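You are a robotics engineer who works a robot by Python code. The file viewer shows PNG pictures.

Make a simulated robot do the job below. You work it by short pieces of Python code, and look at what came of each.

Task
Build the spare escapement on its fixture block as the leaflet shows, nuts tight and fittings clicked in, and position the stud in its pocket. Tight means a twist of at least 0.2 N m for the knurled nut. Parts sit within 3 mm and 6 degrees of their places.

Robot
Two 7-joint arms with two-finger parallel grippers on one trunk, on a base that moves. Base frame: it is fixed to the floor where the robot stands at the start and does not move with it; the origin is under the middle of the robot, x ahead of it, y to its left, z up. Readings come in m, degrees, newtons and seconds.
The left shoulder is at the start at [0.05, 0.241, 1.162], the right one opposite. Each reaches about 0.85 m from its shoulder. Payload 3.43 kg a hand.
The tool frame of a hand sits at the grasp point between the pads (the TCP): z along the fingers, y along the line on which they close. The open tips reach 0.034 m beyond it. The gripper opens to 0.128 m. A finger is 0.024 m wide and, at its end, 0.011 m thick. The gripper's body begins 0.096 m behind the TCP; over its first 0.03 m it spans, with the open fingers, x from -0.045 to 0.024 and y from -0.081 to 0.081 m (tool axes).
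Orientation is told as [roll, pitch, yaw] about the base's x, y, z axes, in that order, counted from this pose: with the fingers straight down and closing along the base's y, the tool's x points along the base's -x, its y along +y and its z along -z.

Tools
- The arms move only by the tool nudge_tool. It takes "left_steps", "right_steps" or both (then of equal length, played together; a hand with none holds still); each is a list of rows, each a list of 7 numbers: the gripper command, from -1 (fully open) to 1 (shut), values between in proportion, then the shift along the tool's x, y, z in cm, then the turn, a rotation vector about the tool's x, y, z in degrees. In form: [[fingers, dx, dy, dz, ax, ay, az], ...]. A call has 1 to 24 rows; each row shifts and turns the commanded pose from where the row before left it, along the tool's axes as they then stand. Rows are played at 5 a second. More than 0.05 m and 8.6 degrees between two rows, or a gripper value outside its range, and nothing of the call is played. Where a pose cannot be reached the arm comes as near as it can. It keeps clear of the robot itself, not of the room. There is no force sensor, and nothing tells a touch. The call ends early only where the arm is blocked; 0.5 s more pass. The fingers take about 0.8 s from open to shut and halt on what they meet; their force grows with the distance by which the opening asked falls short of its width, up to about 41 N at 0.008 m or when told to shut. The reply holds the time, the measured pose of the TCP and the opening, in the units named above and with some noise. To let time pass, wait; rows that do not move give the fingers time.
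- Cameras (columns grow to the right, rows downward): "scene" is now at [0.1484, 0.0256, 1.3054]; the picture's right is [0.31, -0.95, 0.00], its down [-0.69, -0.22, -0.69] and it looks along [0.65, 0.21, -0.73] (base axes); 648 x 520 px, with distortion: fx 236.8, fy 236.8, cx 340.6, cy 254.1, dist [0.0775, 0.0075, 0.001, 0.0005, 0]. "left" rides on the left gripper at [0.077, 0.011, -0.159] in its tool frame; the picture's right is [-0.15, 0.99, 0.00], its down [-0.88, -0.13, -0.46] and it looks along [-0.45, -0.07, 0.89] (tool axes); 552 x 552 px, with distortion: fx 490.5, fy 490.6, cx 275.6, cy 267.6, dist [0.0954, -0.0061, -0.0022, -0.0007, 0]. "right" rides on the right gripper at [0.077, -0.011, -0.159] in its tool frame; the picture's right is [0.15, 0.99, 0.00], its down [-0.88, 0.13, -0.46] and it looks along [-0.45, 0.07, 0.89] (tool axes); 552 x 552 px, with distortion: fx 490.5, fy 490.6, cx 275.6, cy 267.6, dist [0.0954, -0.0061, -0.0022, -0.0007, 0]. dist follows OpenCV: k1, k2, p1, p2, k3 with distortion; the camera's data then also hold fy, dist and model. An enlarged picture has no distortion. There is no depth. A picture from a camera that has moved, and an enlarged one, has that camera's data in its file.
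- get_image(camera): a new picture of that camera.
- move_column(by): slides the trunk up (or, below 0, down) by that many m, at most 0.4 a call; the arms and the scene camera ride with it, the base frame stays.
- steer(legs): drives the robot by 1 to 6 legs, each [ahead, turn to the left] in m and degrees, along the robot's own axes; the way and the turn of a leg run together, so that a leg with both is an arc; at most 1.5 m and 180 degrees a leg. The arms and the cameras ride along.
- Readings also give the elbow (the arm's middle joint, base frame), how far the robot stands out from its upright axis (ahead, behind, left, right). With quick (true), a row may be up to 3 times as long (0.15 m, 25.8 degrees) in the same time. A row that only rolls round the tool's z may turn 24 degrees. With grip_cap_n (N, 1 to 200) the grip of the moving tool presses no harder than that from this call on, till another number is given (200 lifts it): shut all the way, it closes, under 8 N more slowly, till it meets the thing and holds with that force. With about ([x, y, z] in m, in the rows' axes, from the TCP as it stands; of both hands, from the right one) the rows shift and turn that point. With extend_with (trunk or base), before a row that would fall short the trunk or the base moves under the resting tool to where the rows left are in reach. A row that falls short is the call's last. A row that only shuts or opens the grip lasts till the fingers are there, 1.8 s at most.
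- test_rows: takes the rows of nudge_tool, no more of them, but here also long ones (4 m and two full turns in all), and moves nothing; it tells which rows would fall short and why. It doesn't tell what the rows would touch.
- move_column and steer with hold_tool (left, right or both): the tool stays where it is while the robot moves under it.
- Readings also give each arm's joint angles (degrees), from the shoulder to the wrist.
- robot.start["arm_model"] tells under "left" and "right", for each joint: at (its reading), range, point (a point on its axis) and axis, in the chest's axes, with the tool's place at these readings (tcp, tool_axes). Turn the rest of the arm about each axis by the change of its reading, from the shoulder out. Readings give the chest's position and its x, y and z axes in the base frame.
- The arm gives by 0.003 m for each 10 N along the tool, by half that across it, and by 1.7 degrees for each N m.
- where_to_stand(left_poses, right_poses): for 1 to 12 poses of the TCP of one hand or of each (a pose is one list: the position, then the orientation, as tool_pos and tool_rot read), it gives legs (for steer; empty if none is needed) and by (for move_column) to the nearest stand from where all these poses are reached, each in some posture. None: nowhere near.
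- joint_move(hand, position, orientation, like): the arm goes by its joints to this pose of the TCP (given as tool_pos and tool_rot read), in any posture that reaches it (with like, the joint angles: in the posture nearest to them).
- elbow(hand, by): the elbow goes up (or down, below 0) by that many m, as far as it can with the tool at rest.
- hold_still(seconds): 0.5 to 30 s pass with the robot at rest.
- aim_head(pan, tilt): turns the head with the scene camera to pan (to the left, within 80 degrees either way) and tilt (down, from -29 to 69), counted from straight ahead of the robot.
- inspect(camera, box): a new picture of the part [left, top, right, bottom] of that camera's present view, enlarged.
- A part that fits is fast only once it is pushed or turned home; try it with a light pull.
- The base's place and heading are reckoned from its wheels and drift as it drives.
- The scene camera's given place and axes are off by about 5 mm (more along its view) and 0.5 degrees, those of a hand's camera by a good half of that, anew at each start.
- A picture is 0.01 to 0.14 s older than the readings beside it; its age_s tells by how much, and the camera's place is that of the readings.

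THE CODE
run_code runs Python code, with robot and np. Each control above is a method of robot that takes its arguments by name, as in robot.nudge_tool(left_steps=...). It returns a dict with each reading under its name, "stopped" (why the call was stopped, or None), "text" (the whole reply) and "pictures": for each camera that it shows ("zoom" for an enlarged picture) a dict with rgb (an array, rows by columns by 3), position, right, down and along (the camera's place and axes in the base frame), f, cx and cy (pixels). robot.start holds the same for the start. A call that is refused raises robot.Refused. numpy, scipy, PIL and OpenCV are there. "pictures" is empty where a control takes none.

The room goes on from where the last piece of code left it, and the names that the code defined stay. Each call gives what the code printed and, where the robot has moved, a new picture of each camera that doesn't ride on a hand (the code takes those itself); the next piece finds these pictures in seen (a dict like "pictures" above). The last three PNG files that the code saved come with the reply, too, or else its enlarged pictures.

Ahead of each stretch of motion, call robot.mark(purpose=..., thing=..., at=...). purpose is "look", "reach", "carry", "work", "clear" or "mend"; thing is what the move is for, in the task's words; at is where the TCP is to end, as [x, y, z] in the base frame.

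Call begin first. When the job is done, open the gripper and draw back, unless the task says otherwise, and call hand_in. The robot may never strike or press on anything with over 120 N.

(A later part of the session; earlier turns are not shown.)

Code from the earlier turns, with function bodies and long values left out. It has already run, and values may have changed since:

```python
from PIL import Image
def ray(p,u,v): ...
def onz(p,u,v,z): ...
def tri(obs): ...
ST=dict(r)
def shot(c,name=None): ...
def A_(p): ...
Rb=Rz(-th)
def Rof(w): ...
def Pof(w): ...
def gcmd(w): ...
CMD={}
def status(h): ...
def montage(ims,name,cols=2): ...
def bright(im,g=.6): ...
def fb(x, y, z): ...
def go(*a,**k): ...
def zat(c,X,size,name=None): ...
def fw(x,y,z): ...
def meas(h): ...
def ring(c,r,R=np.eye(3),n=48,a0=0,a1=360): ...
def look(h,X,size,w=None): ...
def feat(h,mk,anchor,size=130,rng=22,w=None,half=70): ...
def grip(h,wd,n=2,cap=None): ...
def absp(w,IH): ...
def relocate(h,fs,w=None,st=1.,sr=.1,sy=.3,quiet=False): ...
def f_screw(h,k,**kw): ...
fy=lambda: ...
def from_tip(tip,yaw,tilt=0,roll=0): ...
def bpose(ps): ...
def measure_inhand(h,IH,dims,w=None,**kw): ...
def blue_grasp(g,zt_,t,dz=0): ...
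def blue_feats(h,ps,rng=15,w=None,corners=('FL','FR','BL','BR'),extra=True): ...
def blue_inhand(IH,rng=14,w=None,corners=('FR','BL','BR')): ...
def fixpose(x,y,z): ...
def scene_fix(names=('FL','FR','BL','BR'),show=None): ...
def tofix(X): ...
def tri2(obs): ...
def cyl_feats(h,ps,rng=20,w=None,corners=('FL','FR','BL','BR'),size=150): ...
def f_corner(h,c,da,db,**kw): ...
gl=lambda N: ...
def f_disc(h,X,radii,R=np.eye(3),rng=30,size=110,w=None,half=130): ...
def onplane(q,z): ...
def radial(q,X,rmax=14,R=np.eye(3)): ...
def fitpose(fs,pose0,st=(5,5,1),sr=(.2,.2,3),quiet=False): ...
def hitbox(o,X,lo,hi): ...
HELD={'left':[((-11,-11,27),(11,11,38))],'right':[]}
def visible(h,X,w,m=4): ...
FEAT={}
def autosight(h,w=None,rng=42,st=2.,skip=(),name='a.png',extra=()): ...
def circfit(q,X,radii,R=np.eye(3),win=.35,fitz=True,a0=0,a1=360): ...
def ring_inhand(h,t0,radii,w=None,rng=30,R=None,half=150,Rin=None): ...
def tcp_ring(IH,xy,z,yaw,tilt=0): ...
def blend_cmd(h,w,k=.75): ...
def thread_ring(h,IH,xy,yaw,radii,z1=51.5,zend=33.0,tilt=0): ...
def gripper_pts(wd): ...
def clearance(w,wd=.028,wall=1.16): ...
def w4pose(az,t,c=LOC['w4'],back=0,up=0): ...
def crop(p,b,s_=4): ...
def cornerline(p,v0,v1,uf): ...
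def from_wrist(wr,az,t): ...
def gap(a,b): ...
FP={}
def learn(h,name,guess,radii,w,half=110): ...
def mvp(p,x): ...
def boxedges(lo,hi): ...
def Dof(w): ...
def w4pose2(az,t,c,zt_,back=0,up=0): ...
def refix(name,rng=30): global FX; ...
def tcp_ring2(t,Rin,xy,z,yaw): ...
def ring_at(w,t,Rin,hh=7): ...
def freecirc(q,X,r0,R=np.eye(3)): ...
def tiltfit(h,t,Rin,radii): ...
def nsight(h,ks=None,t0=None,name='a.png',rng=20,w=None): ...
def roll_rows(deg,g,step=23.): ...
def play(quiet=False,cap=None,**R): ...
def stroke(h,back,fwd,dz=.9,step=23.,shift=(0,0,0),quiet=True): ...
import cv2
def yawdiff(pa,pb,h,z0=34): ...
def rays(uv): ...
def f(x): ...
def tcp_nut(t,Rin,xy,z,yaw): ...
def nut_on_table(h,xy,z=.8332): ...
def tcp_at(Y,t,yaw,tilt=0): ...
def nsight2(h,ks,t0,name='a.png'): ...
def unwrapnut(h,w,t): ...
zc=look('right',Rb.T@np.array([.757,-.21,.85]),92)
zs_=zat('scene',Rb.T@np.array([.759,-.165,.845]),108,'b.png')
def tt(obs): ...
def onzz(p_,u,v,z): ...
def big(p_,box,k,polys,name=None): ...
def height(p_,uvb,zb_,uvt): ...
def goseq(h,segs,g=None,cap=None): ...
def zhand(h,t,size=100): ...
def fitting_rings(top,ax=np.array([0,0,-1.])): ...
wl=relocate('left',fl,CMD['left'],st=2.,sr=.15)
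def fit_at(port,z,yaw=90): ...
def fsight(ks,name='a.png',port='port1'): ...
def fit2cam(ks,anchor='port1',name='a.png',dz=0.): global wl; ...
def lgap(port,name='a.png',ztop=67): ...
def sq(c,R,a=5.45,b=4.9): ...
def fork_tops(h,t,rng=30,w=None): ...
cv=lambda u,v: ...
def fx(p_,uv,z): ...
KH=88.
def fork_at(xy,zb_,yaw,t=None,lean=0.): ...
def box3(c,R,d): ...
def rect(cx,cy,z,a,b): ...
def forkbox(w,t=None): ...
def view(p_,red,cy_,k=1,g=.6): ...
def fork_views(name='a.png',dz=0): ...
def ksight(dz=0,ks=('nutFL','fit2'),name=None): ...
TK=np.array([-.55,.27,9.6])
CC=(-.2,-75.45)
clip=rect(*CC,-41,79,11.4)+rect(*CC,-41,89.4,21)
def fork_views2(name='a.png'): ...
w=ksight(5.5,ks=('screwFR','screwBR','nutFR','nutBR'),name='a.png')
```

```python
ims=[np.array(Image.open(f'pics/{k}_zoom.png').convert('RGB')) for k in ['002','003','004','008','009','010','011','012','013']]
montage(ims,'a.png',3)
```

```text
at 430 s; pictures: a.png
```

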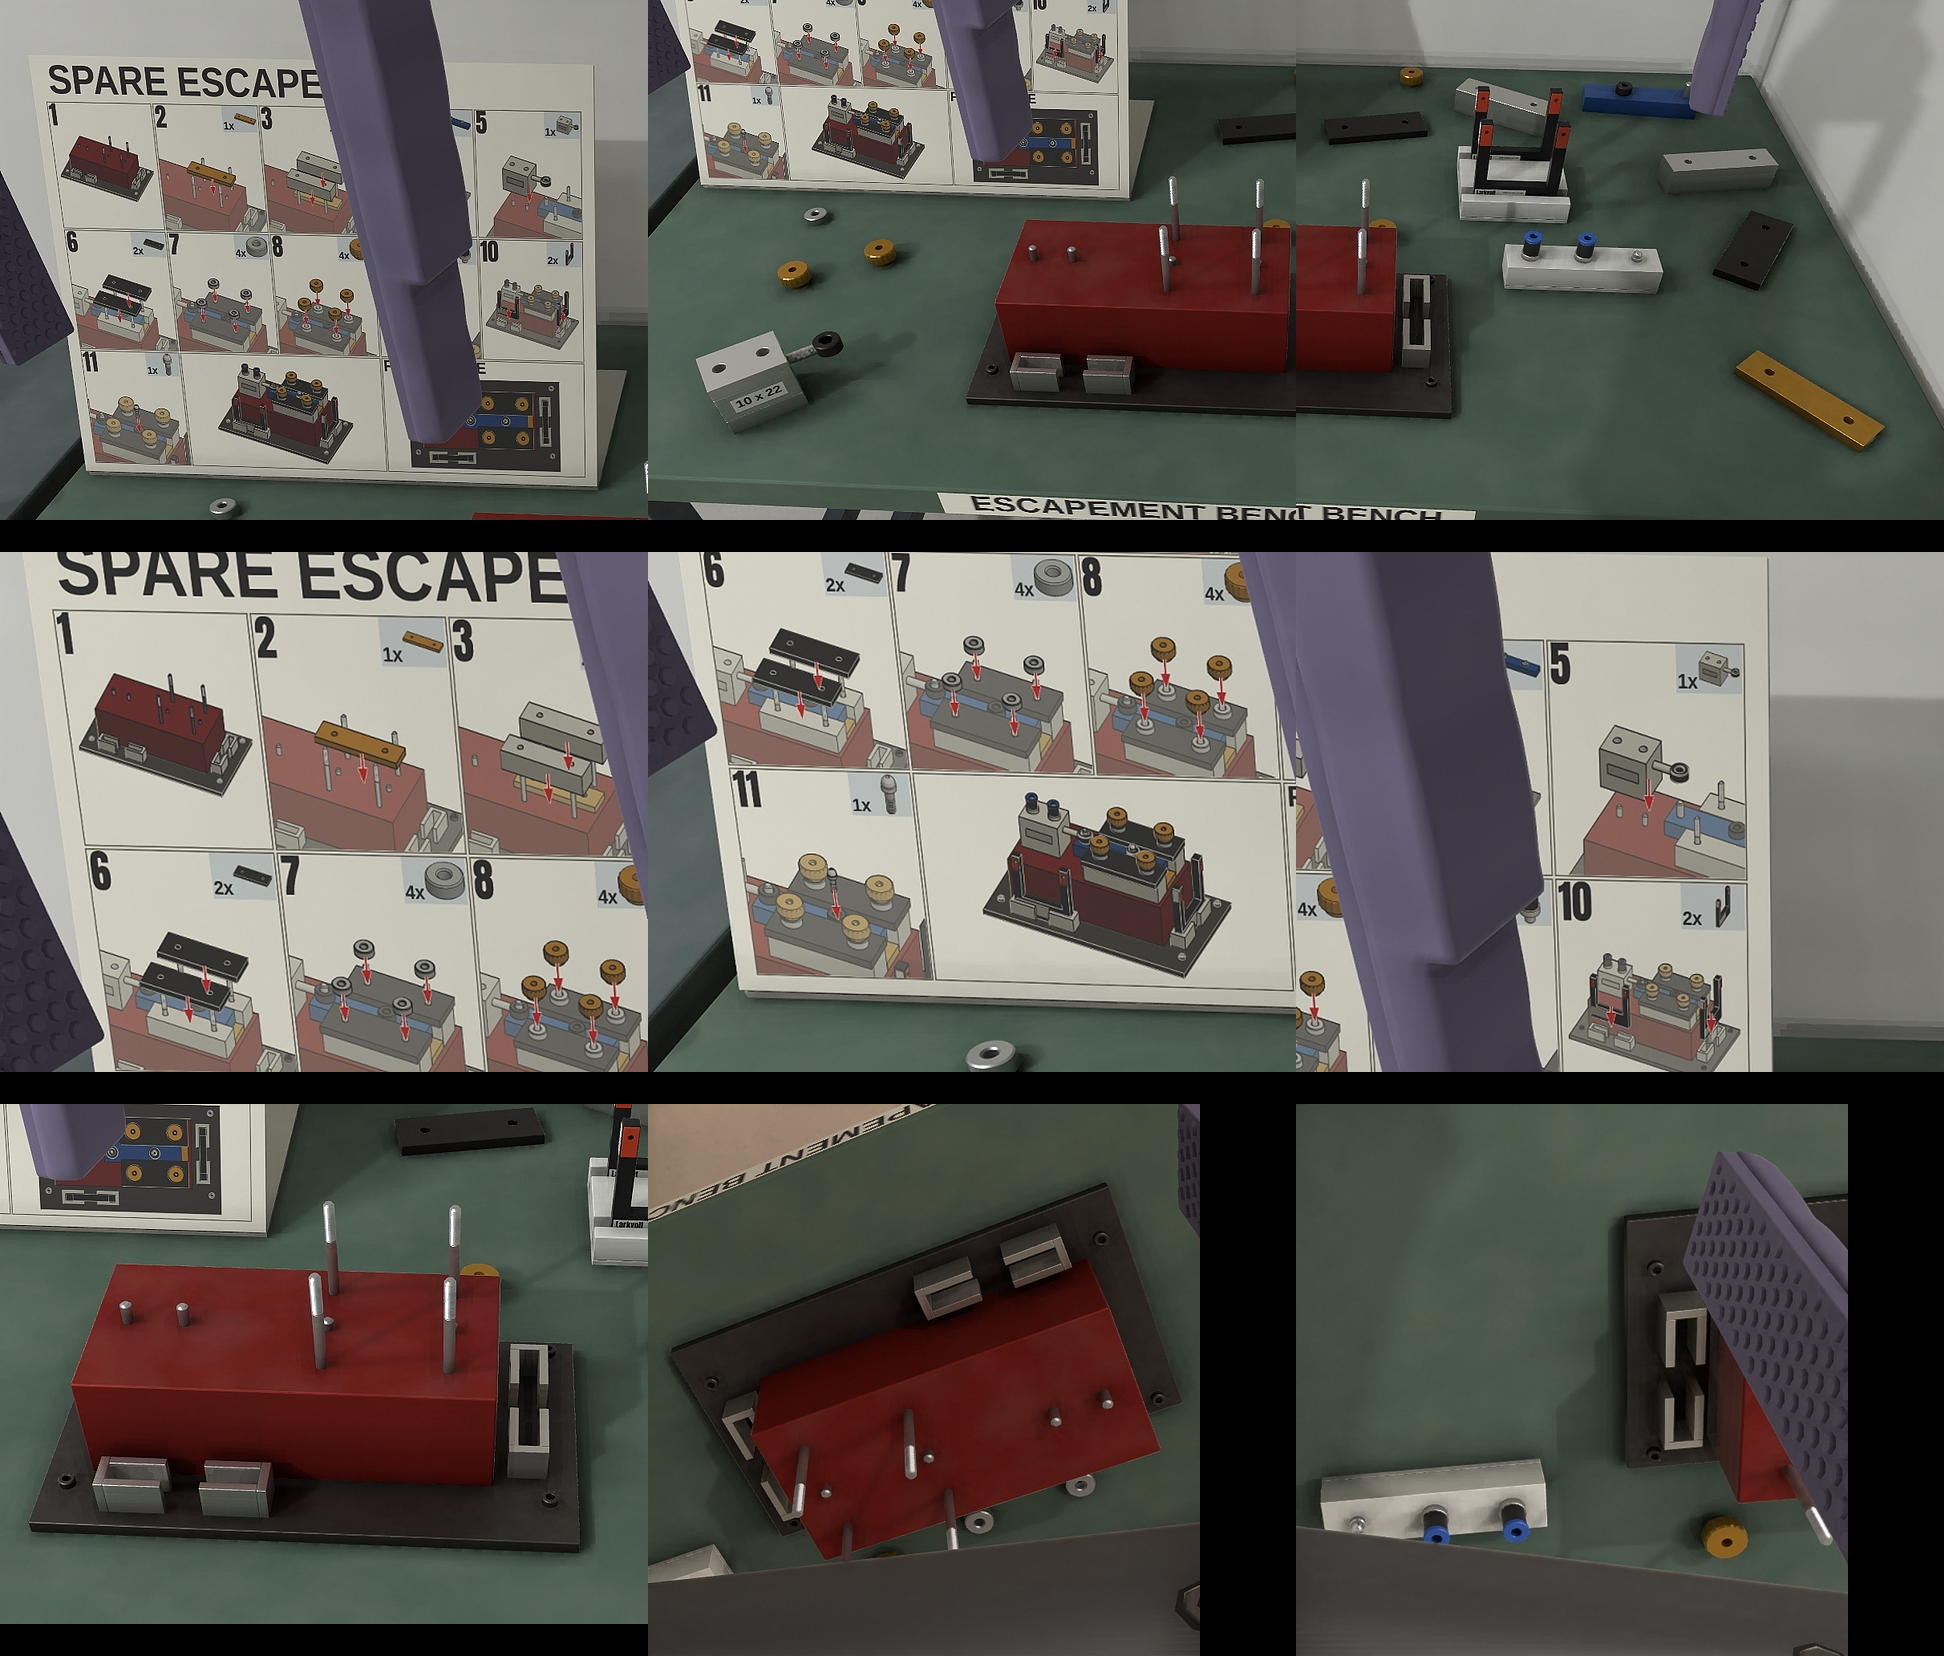

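```python
i9=ims[4];a=cv2.resize(i9[215:275,215:275],None,fx=10,fy=10,interpolation=cv2.INTER_CUBIC)
b=cv2.resize(i9[300:400,135:235],None,fx=6,fy=6,interpolation=cv2.INTER_CUBIC)
c_=cv2.resize(ims[2][235:275,320:360],None,fx=15,fy=15,interpolation=cv2.INTER_CUBIC)
d=cv2.resize(bright(zs_['rgb'],.8)[205:265,433:493],None,fx=10,fy=10,interpolation=cv2.INTER_CUBIC)
e=cv2.resize(ims[8][400:440,42:82],None,fx=15,fy=15,interpolation=cv2.INTER_CUBIC)
f_=cv2.resize(zc['rgb'][10:210,160:360],None,fx=3,fy=3,interpolation=cv2.INTER_CUBIC)
montage([a,b,c_,d,e,f_],'a.png',3)
```

```text
at 430 s; pictures: a.png
```

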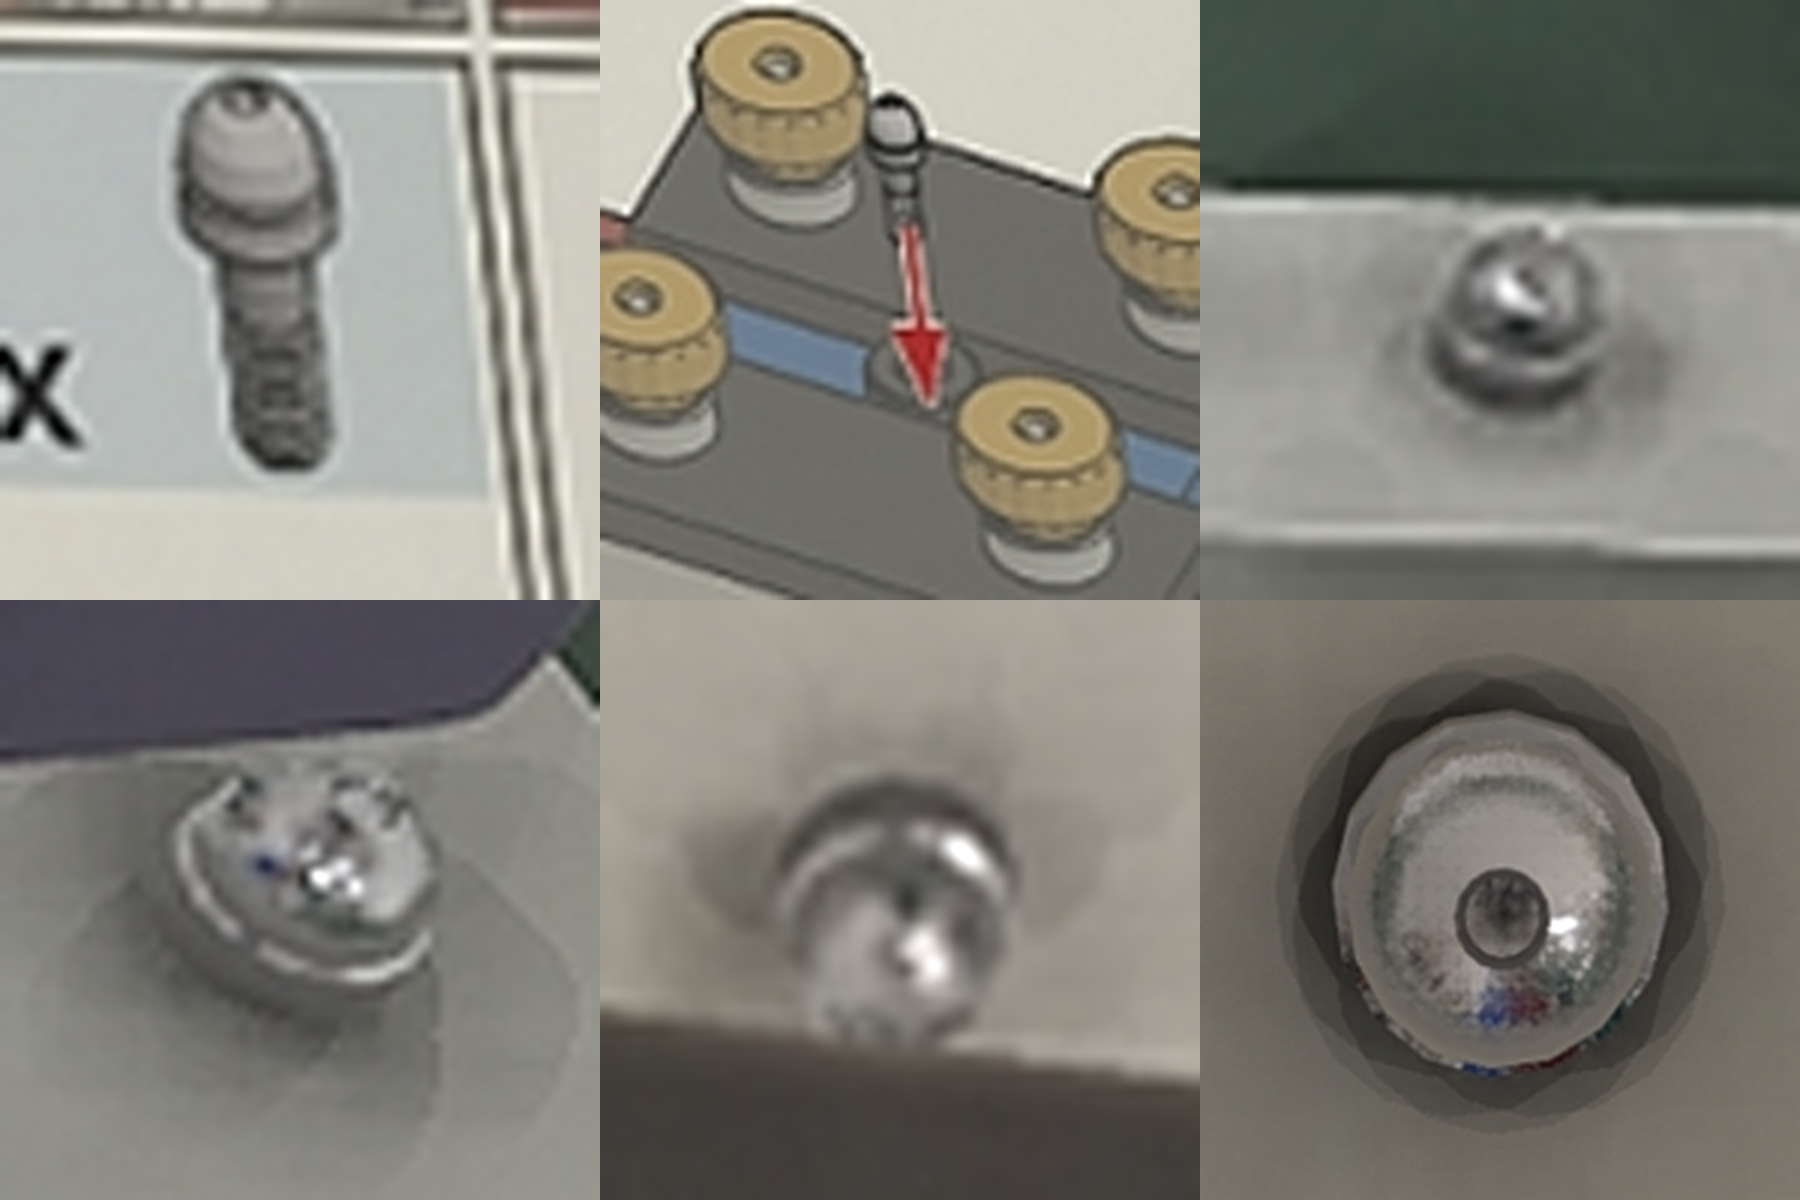

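```python
robot.mark(purpose='clear',thing='fork sensor',at=list(Pof(CMD['right'])+[0,0,.05]))
play(right=[[1,0,0,-.28,0,0,0],[1,0,0,-.2,0,0,0],[gcmd(.092),0,0,0,0,0,0]],quiet=True);print(ST['right_grip_width']);HELD['right']=[]
c=CMD['right'];SB=np.array([.7592,-.2215,.843]);wr=tcp_at(SB,(0,.35,34+20),88)
robot.mark(purpose='reach',thing='stud',at=list(Pof(wr)))
r=goseq('right',[([np.r_[c[:2],.962,c[3],0,0]],dict(v=.014)),([np.r_[c[:2]+[.005,-.015],.98,90,0,0],np.r_[wr[:2]+[-.01,.02],.95,88,0,0],wr],dict(blend=.025,v=.035))],g=lambda N:[gcmd(.092)]*4+[gcmd(.022)]*(N-4))
zq=look('right',Rb.T@SB,70);zs2=zat('scene',Rb.T@SB,60);zf=zat('scene',fw(0,-75,0),108)
montage([bright(zq['rgb'],.8),bright(zs2['rgb'],.8),bright(zf['rgb'],.7)],'a.png',3);shot('right','b.png');
```

```text
0.0921
t 433.9 12 rows
right: at [ 0.7595 -0.222   0.9012] ypr [87.95 -0.02  0.16] grip 0.0221 q [92.1, 78.0, -97.1, 105.2, 89.0, -85.2, -61.2] elbow [ 0.486 -0.341  1.166] | off cmd mm [-0.1  -0.45  4.2 ] deg [-0.05 -0.02  0.16]
at 434 s; pictures: scene, a.png, b.png
```

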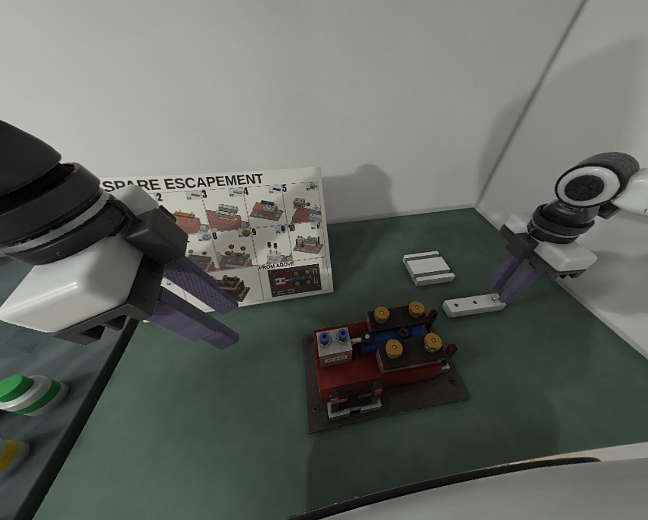

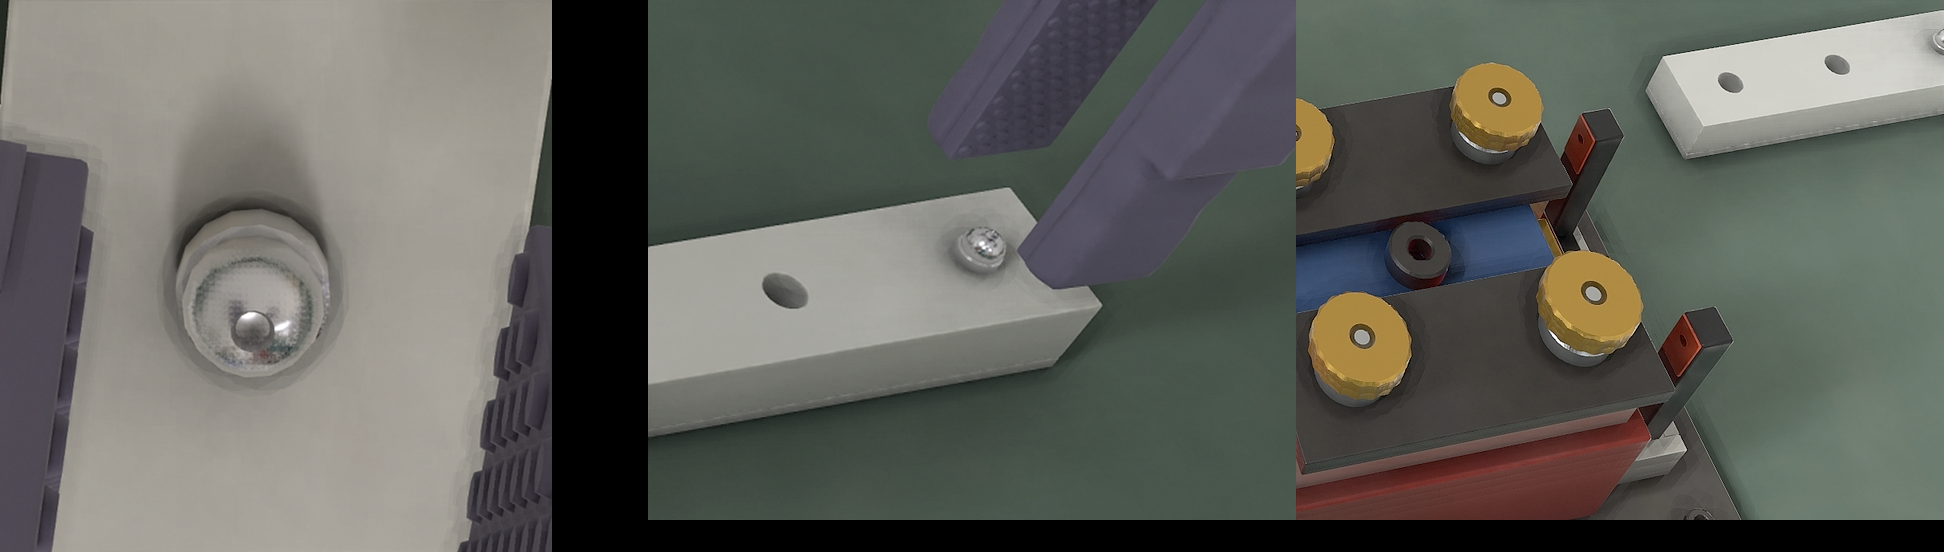

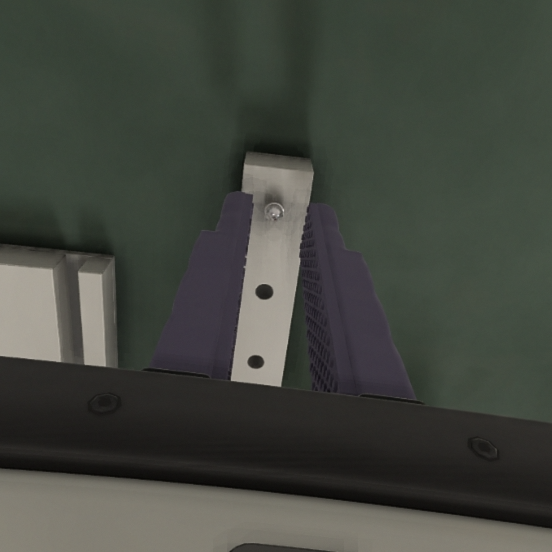

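```python
HB=lambda dy,dz:Rb.T@(SB+[0,dy/1000,dz/1000])
def hsight(dz=0,name='a.png',holes=(45,90)):
    w0=CMD['right']+[0,0,dz/1000,0,0,0]
    fs=[f_disc('right',HB(d,0),(4.5,),rng=40,size=110,w=w0,half=80) for d in holes]
    qd=feat('right',lambda p:[ring(HB(0,8),.0012),ring(HB(0,0),.0045,a0=200,a1=360+10)],HB(0,8),92,30,w0,90)
    w=relocate('right',fs+[qd],w0,st=3.,sy=.5)
    t=1000*Rof(w).T@(HB(0,0)-Pof(w));print('flange bottom centre in hand',np.round(t,2))
    montage([q['th'] for q in fs+[qd]],name,3);return w,t,fs,qd
w,t,fs,qd=hsight(3);print(radial(fs[0],HB(45,0),7),radial(fs[1],HB(90,0),7),meas('right'))
```

```text
relocate [-1.2  -2.    1.04  0.13  0.    0.  ] res px [ 0.1  1.   0.  -0.4 -0.  -0.4]
flange bottom centre in hand [-2.04 -0.79 58.04]
[(np.float64(4.6), 0.077)] [(np.float64(4.6), 0.074)] [ 0.7594 -0.2218  0.9008 87.9764 -0.112   0.1778]
at 434 s; pictures: a.png
```

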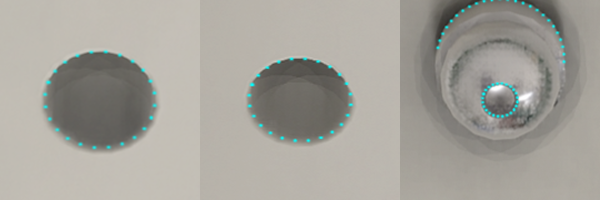

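```python
blend_cmd('right',w,.75);CMD['right'][3:]=[88,0,0]
go(right=[tcp_at(SB,(0,.35,34+2.2),88)],gr=gcmd(.019),v=.008)
w,t,fs,qd=hsight(0,holes=(45,))
zq=look('right',Rb.T@SB,80,w);zs2=zat('scene',Rb.T@SB,60)
montage([bright(zq['rgb'],.8),bright(zs2['rgb'],.8)],'b.png',2)
```

```text
t 434.9 trunk [-0.333, 0.068]
right: at [ 0.7591 -0.2196  0.8779] ypr [87.82 -0.03  0.24] grip 0.0192 q [89.4, 77.3, -98.1, 104.9, 87.6, -82.0, -60.8] elbow [ 0.488 -0.337  1.16 ] | off cmd mm [-0.45  1.91 -1.3 ] deg [-0.18 -0.03  0.24]
relocate [-0.54 -0.39  0.78  0.15  0.    0.  ] res px [ 0.1  0.1 -0.1 -0.1]
flange bottom centre in hand [-0.41 -0.18 36.98]
at 435 s; pictures: scene, a.png, b.png
```

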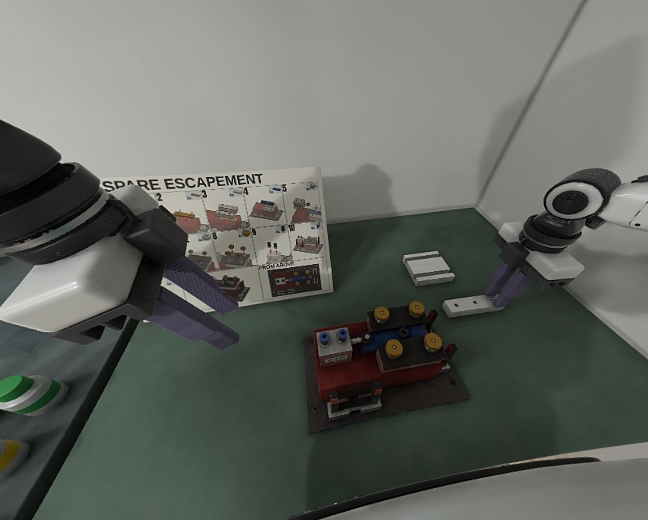

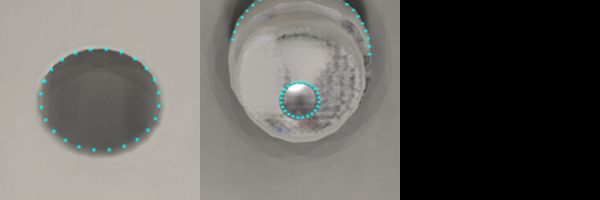

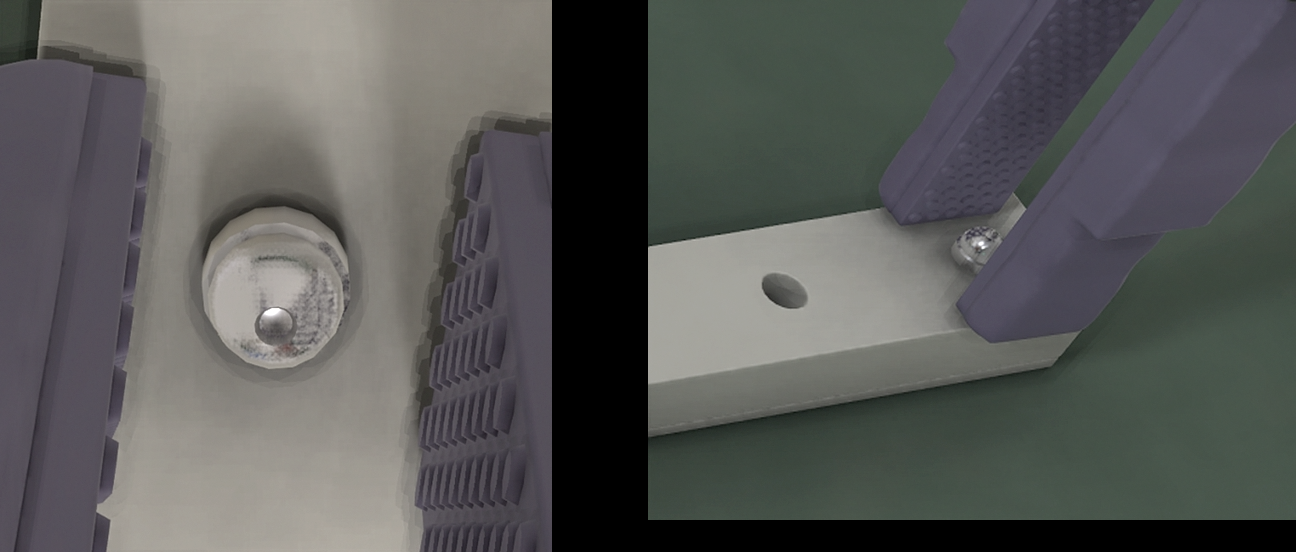

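```python
Z=A_(zs2)
def onx(p_,u,v,x):
    o,d=ray(p_,u,v);o=Rb@o;d=Rb@d;return o+d*(x-o[0])/d[0]
hc=Rb@onz(Z,784.5-648,290.5,.843);print('hole',hc,'far edge',Rb@onz(Z,100,232,.843),'near edge',Rb@onz(Z,100,366,.843))
x0=hc[0]-.0005
for uv in [(255,223),(300,219),(345,215)]: print('far tip inner edge',onx(Z,*uv,x0+.0096),onx(Z,*uv,x0+.0104))
for uv in [(347,339),(420,331)]: print('near tip outer edge',onx(Z,*uv,x0-.0096-.009),onx(Z,*uv,x0-.0096-.011))
Image.fromarray(cv2.resize(bright(zs2['rgb'],.7)[160:380,200:480],None,fx=5,fy=5,interpolation=cv2.INTER_CUBIC)).save('a.png')
```

```text
hole [ 0.7595 -0.1757  0.843 ] far edge [ 0.7748 -0.1765  0.843 ] near edge [ 0.7438 -0.1575  0.843 ]
far tip inner edge [ 0.7686 -0.2082  0.8467] [ 0.7694 -0.2094  0.8453]
far tip inner edge [ 0.7686 -0.2198  0.8452] [ 0.7694 -0.221   0.8438]
far tip inner edge [ 0.7686 -0.2315  0.8437] [ 0.7694 -0.2327  0.8423]
near tip outer edge [ 0.7404 -0.2129  0.8426] [ 0.7384 -0.2095  0.8466]
near tip outer edge [ 0.7404 -0.2312  0.8405] [ 0.7384 -0.2277  0.8445]
at 435 s; pictures: a.png
```

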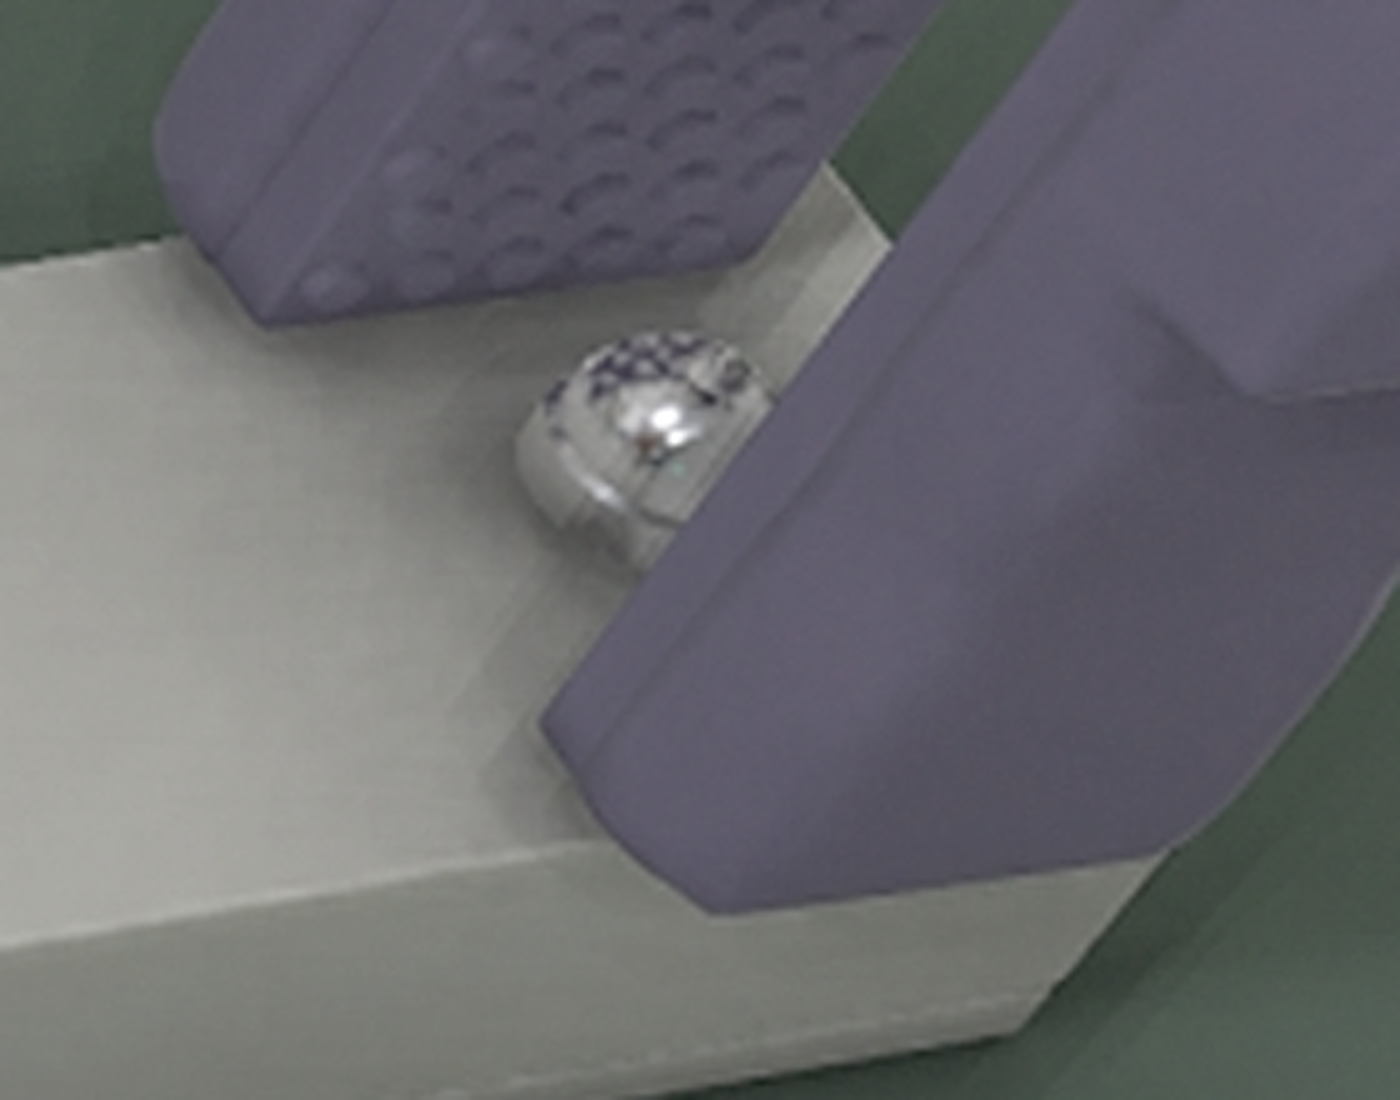

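```python
c=CMD['right'].copy();c[:3]+=np.array([.4,.3,-2.5])/1000
go(right=[c],v=.003)
grip('right',None,n=1,cap=22)
w,t,fs,qd=hsight(0,holes=(45,),name='c.png')
def zstud(size=70): return zhand('right',(0,.35,38),size)
zq0=zstud();zs2=zat('scene',Rb.T@SB,60)
montage([bright(zq0['rgb'],.7),bright(zs2['rgb'],.7)],'b.png',2);status('right');
```

```text
t 435.3 trunk [-0.333, 0.068]
right: at [ 0.7581 -0.2195  0.8773] ypr [87.9  -0.11  0.1 ] grip 0.0192 q [89.3, 77.3, -98.1, 104.9, 87.4, -81.8, -60.6] elbow [ 0.488 -0.337  1.16 ] | off cmd mm [-1.85  1.7   0.57] deg [-0.1  -0.11  0.1 ]
right opening 0.0077 t 437.1
relocate [-0.19  0.12  2.08  0.59  0.01  0.  ] res px [ 0.2  0.2 -0.2 -0.1]
flange bottom centre in hand [ 0.42  0.55 35.78]
right: at [ 0.7582 -0.2188  0.8783] ypr [87.98 -0.22 -0.03] grip 0.0077 q [89.3, 77.4, -98.1, 105.1, 87.3, -81.7, -60.5] elbow [ 0.488 -0.337  1.16 ] | off cmd mm [-1.76  2.36  1.61] deg [-0.02 -0.22 -0.03]
at 437 s; pictures: scene, c.png, b.png
```

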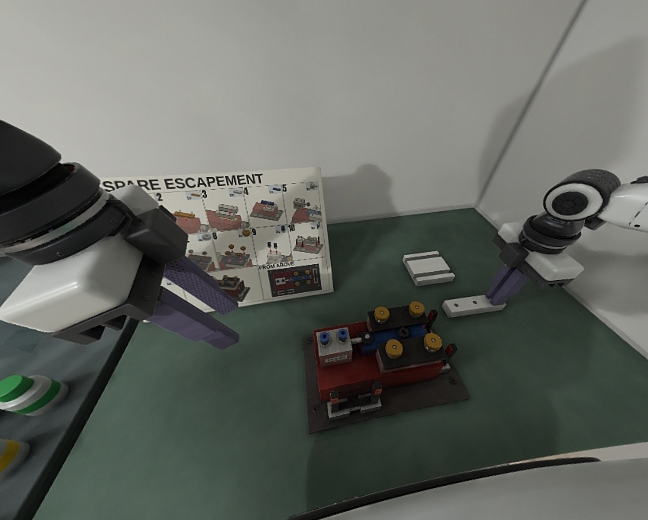

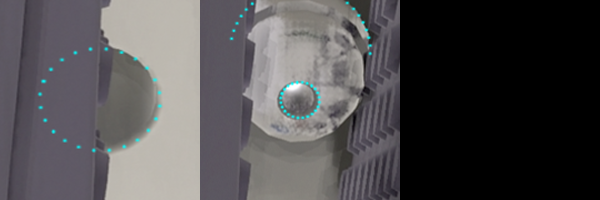

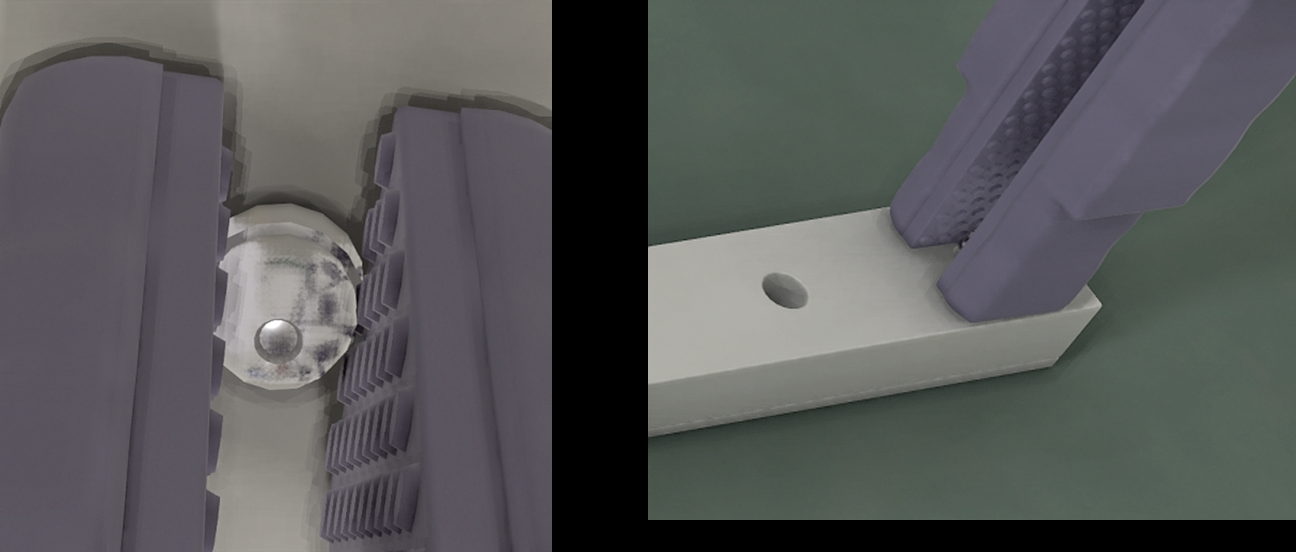

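```python
TS=t.copy();HELD['right']=[((-5,-5,26),(5,5,56))]
robot.mark(purpose='carry',thing='stud',at=list(Pof(tcp_at(fb(*FP['boss']),TS,90))))
c=CMD['right'].copy();c[2]+=.032
go(right=[c],v=.008)
zq1=zstud();zs2=zat('scene',Rb.T@(SB+[0,0,.015]),60)
montage([bright(zq0['rgb'],.7),bright(zq1['rgb'],.7),bright(zs2['rgb'],.7)],'b.png',3)
```

```text
t 438.8 trunk [-0.333, 0.068]
right: at [ 0.757  -0.2211  0.9088] ypr [87.94 -0.19  0.02] grip 0.0077 q [91.9, 78.0, -95.3, 105.8, 89.2, -86.6, -60.7] elbow [ 0.483 -0.336  1.163] | off cmd mm [-2.96  0.15  0.14] deg [-0.06 -0.19  0.02]
at 439 s; pictures: scene, b.png
```

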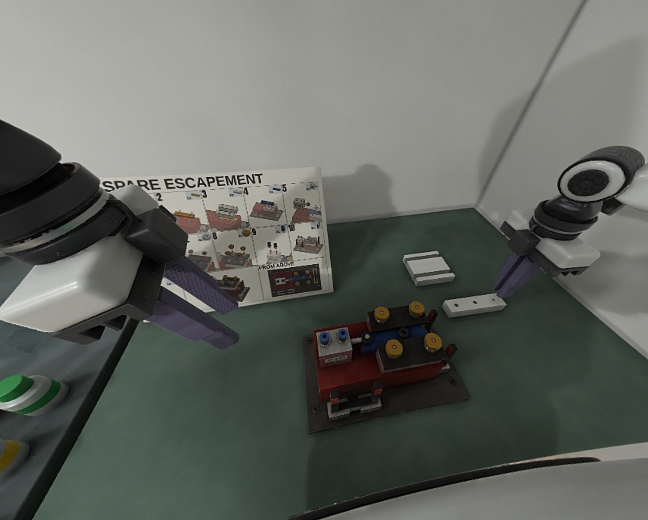

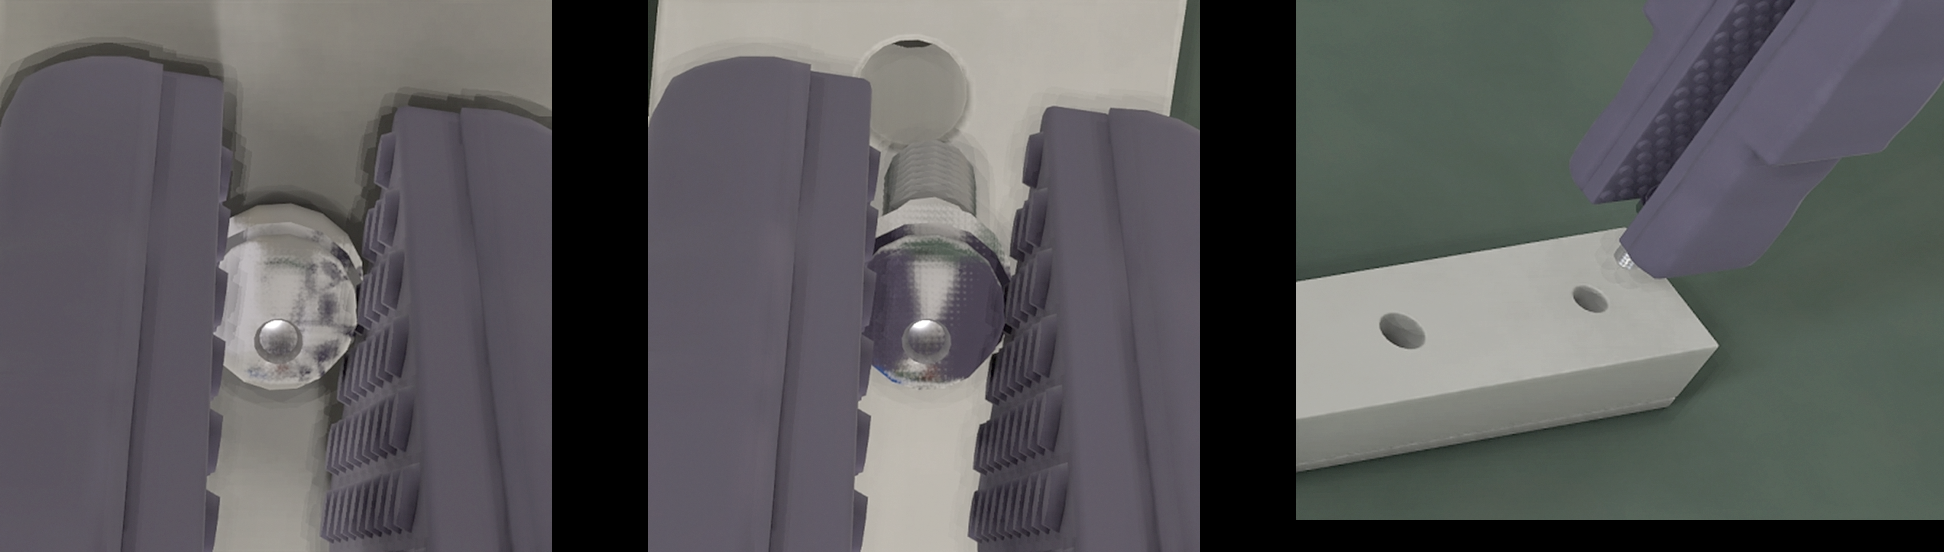

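```python
zst=zs2;zq_lift=zq1
zb0=zat('scene',fw(*FP['boss']),60)
c=CMD['right'];wr=tcp_at(fb(FP['boss'][0],FP['boss'][1],62),TS,90)
W=[np.r_[c[0]-.005,c[1]+.02,1.0,88,0,0],np.r_[wr[0]+.005,wr[1]-.03,1.016,90,0,0],wr]
r=go(right=W,v=.03,blend=.025)
shot('right','a.png')
fs=[FEAT[k][1]('right',rng=35) for k in ['nutFR','nutBR','nutFL','nutBL'] if visible('right',FEAT[k][0](),CMD['right'],m=1)];print(len(fs))
w=relocate('right',fs,CMD['right'],st=2.)
zq2=zstud();zq3=look('right',fw(*FP['boss']),70,w);zl=look('left',fw(0,0,45),70,wl)
montage([bright(zq2['rgb'],.7),bright(zq3['rgb'],.55),bright(zl['rgb'],.6),bright(zb0['rgb'],.6)],'b.png',2)
```

```text
t 442.1 trunk [-0.333, 0.068]
right: at [0.6809 0.044  0.9839] ypr [89.75 -0.02  0.24] grip 0.0077 q [103.2, 46.2, -91.2, 129.3, 102.4, -90.8, -7.3] elbow [ 0.625 -0.25   1.215] | off cmd mm [ 0.62  2.09 -1.91] deg [-0.25 -0.02  0.24]
2
relocate [ 1.19  1.68 -2.21 -0.07  0.   -0.  ] res px [-0.2  0.1  0.2 -0.1]
at 442 s; pictures: scene, a.png, b.png
```

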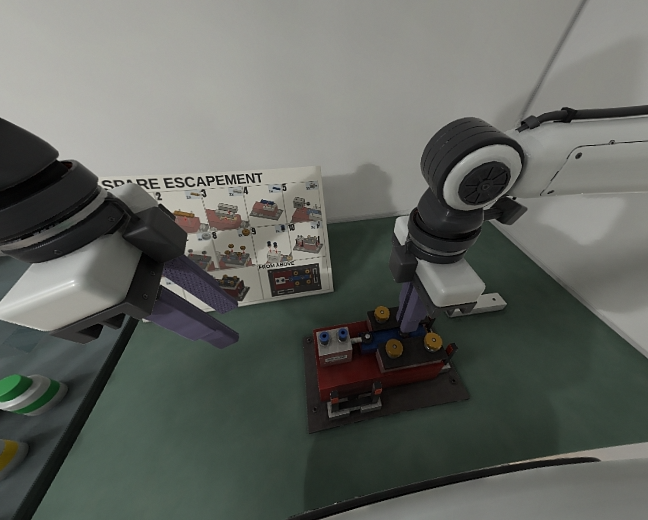

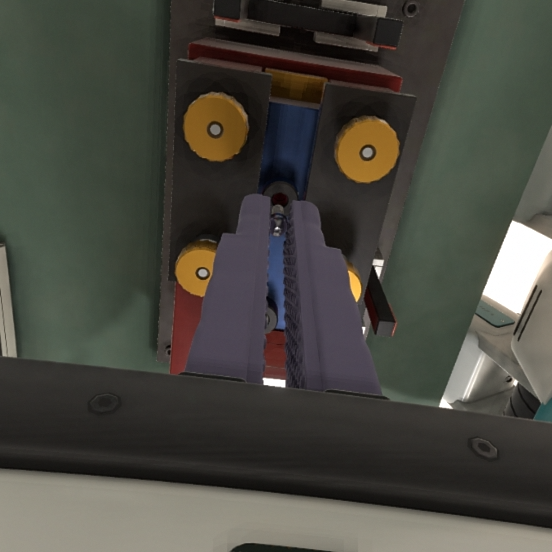

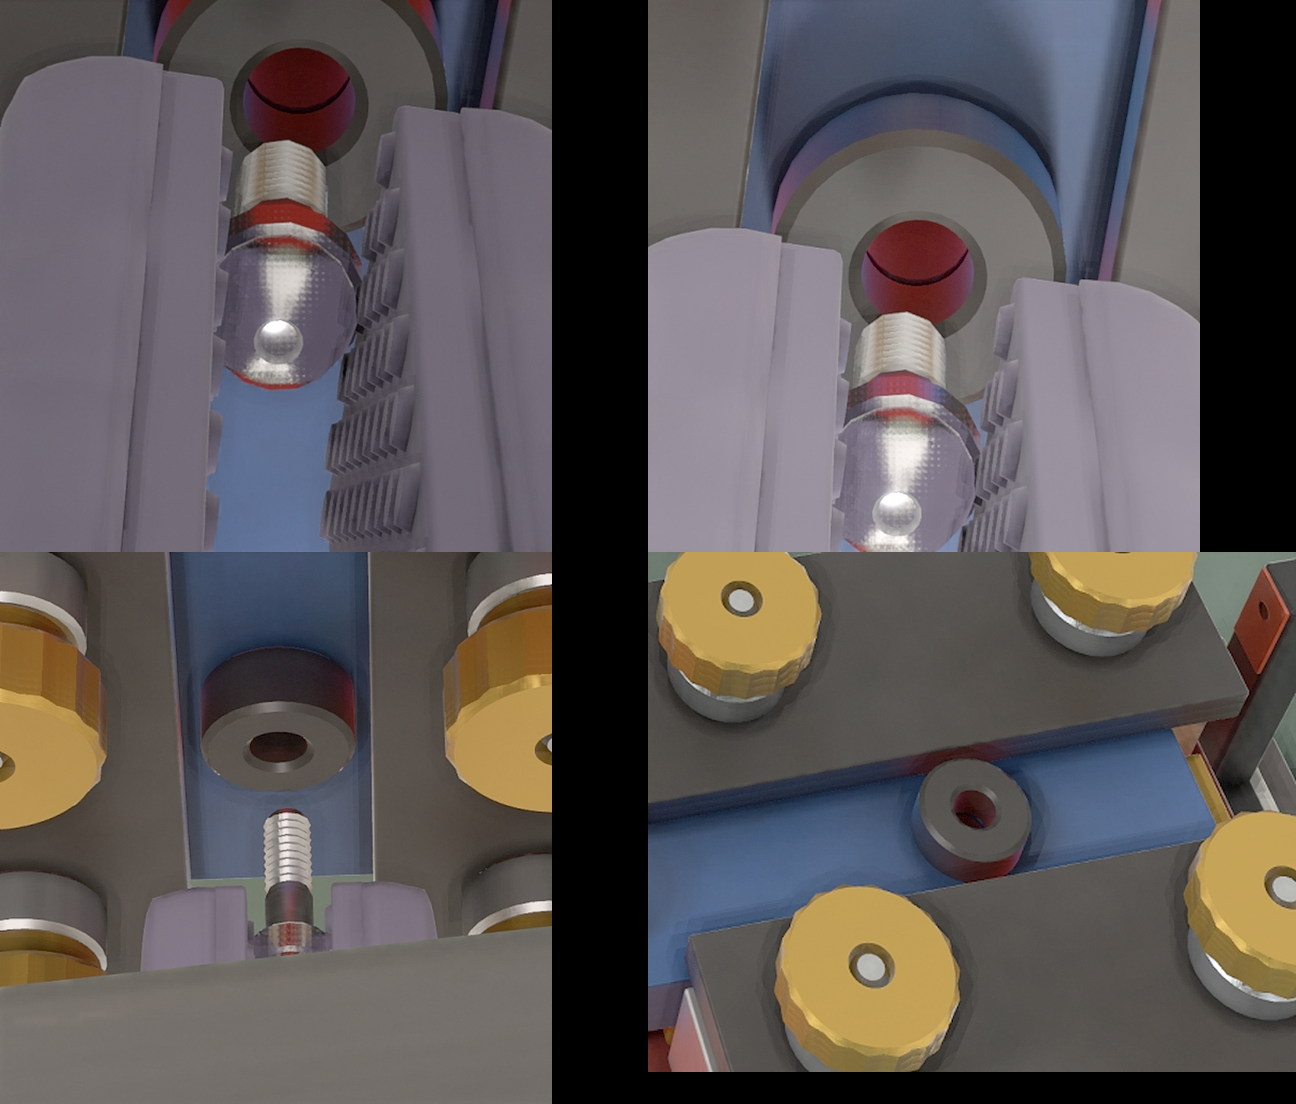

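```python
Pk,e=tri([(A_(zq3),269,275),(A_(zl),279,196)]);Tp,e2=tri([(A_(zq3),253,346),(A_(zl),287,265)])
print('pocket',tofix(Pk),e,'tip',tofix(Tp),e2,'offset',tofix(Tp)-tofix(Pk))
Pk2,e=tri([(A_(zq3),269,275),(A_(zb0),973-648,809-552)]);print('pocket with scene',tofix(Pk2),e)
TIP=1000*Rof(w).T@(Tp-Pof(w));print('tip in hand',TIP,TS)
```

```text
pocket [ 0.27  0.13 34.25] [np.float64(0.2), np.float64(0.2)] tip [ 1.07  1.17 44.17] [np.float64(0.2), np.float64(0.2)] offset [0.8  1.04 9.92]
pocket with scene [ 0.1   0.03 34.58] [np.float64(0.0), np.float64(0.0)]
tip in hand [ 1.061   0.2878 51.4036] [ 0.4207  0.547  35.7783]
at 442 s; pictures: none, as the robot has not moved
```

```python
blend_cmd('right',np.r_[w[:3],CMD['right'][3:]],.8)
PK=np.array([.2,.1,34.3])
def stud_at(ztip): return tcp_at(fb(PK[0],PK[1]-.2,ztip),TIP,90)
go(right=[stud_at(38),stud_at(29.5)],v=.004,blend=.001)
fs=[FEAT[k][1]('right',rng=30) for k in ['nutFR','nutBR']];w=relocate('right',fs,CMD['right'],st=2.);print('tip',tofix(Pof(w)+Rof(w)@TIP/1000))
zq2=zstud();zl=look('left',fw(0,0,42),70,wl)
montage([bright(zq2['rgb'],.7),bright(zl['rgb'],.6)],'b.png',2)
```

```text
t 443.5 trunk [-0.333, 0.068]
right: at [0.6793 0.0435 0.9704] ypr [89.7   0.07  0.17] grip 0.0077 q [101.5, 46.5, -92.3, 130.0, 100.1, -89.6, -7.0] elbow [ 0.625 -0.253  1.208] | off cmd mm [-1.32  1.18  1.48] deg [-0.3   0.07  0.17]
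relocate [-0.13  0.4   0.24 -0.14  0.    0.  ] res px [-0.   0.2  0.  -0.2]
tip [ 0.07  0.3  29.74]
at 444 s; pictures: scene, b.png
```

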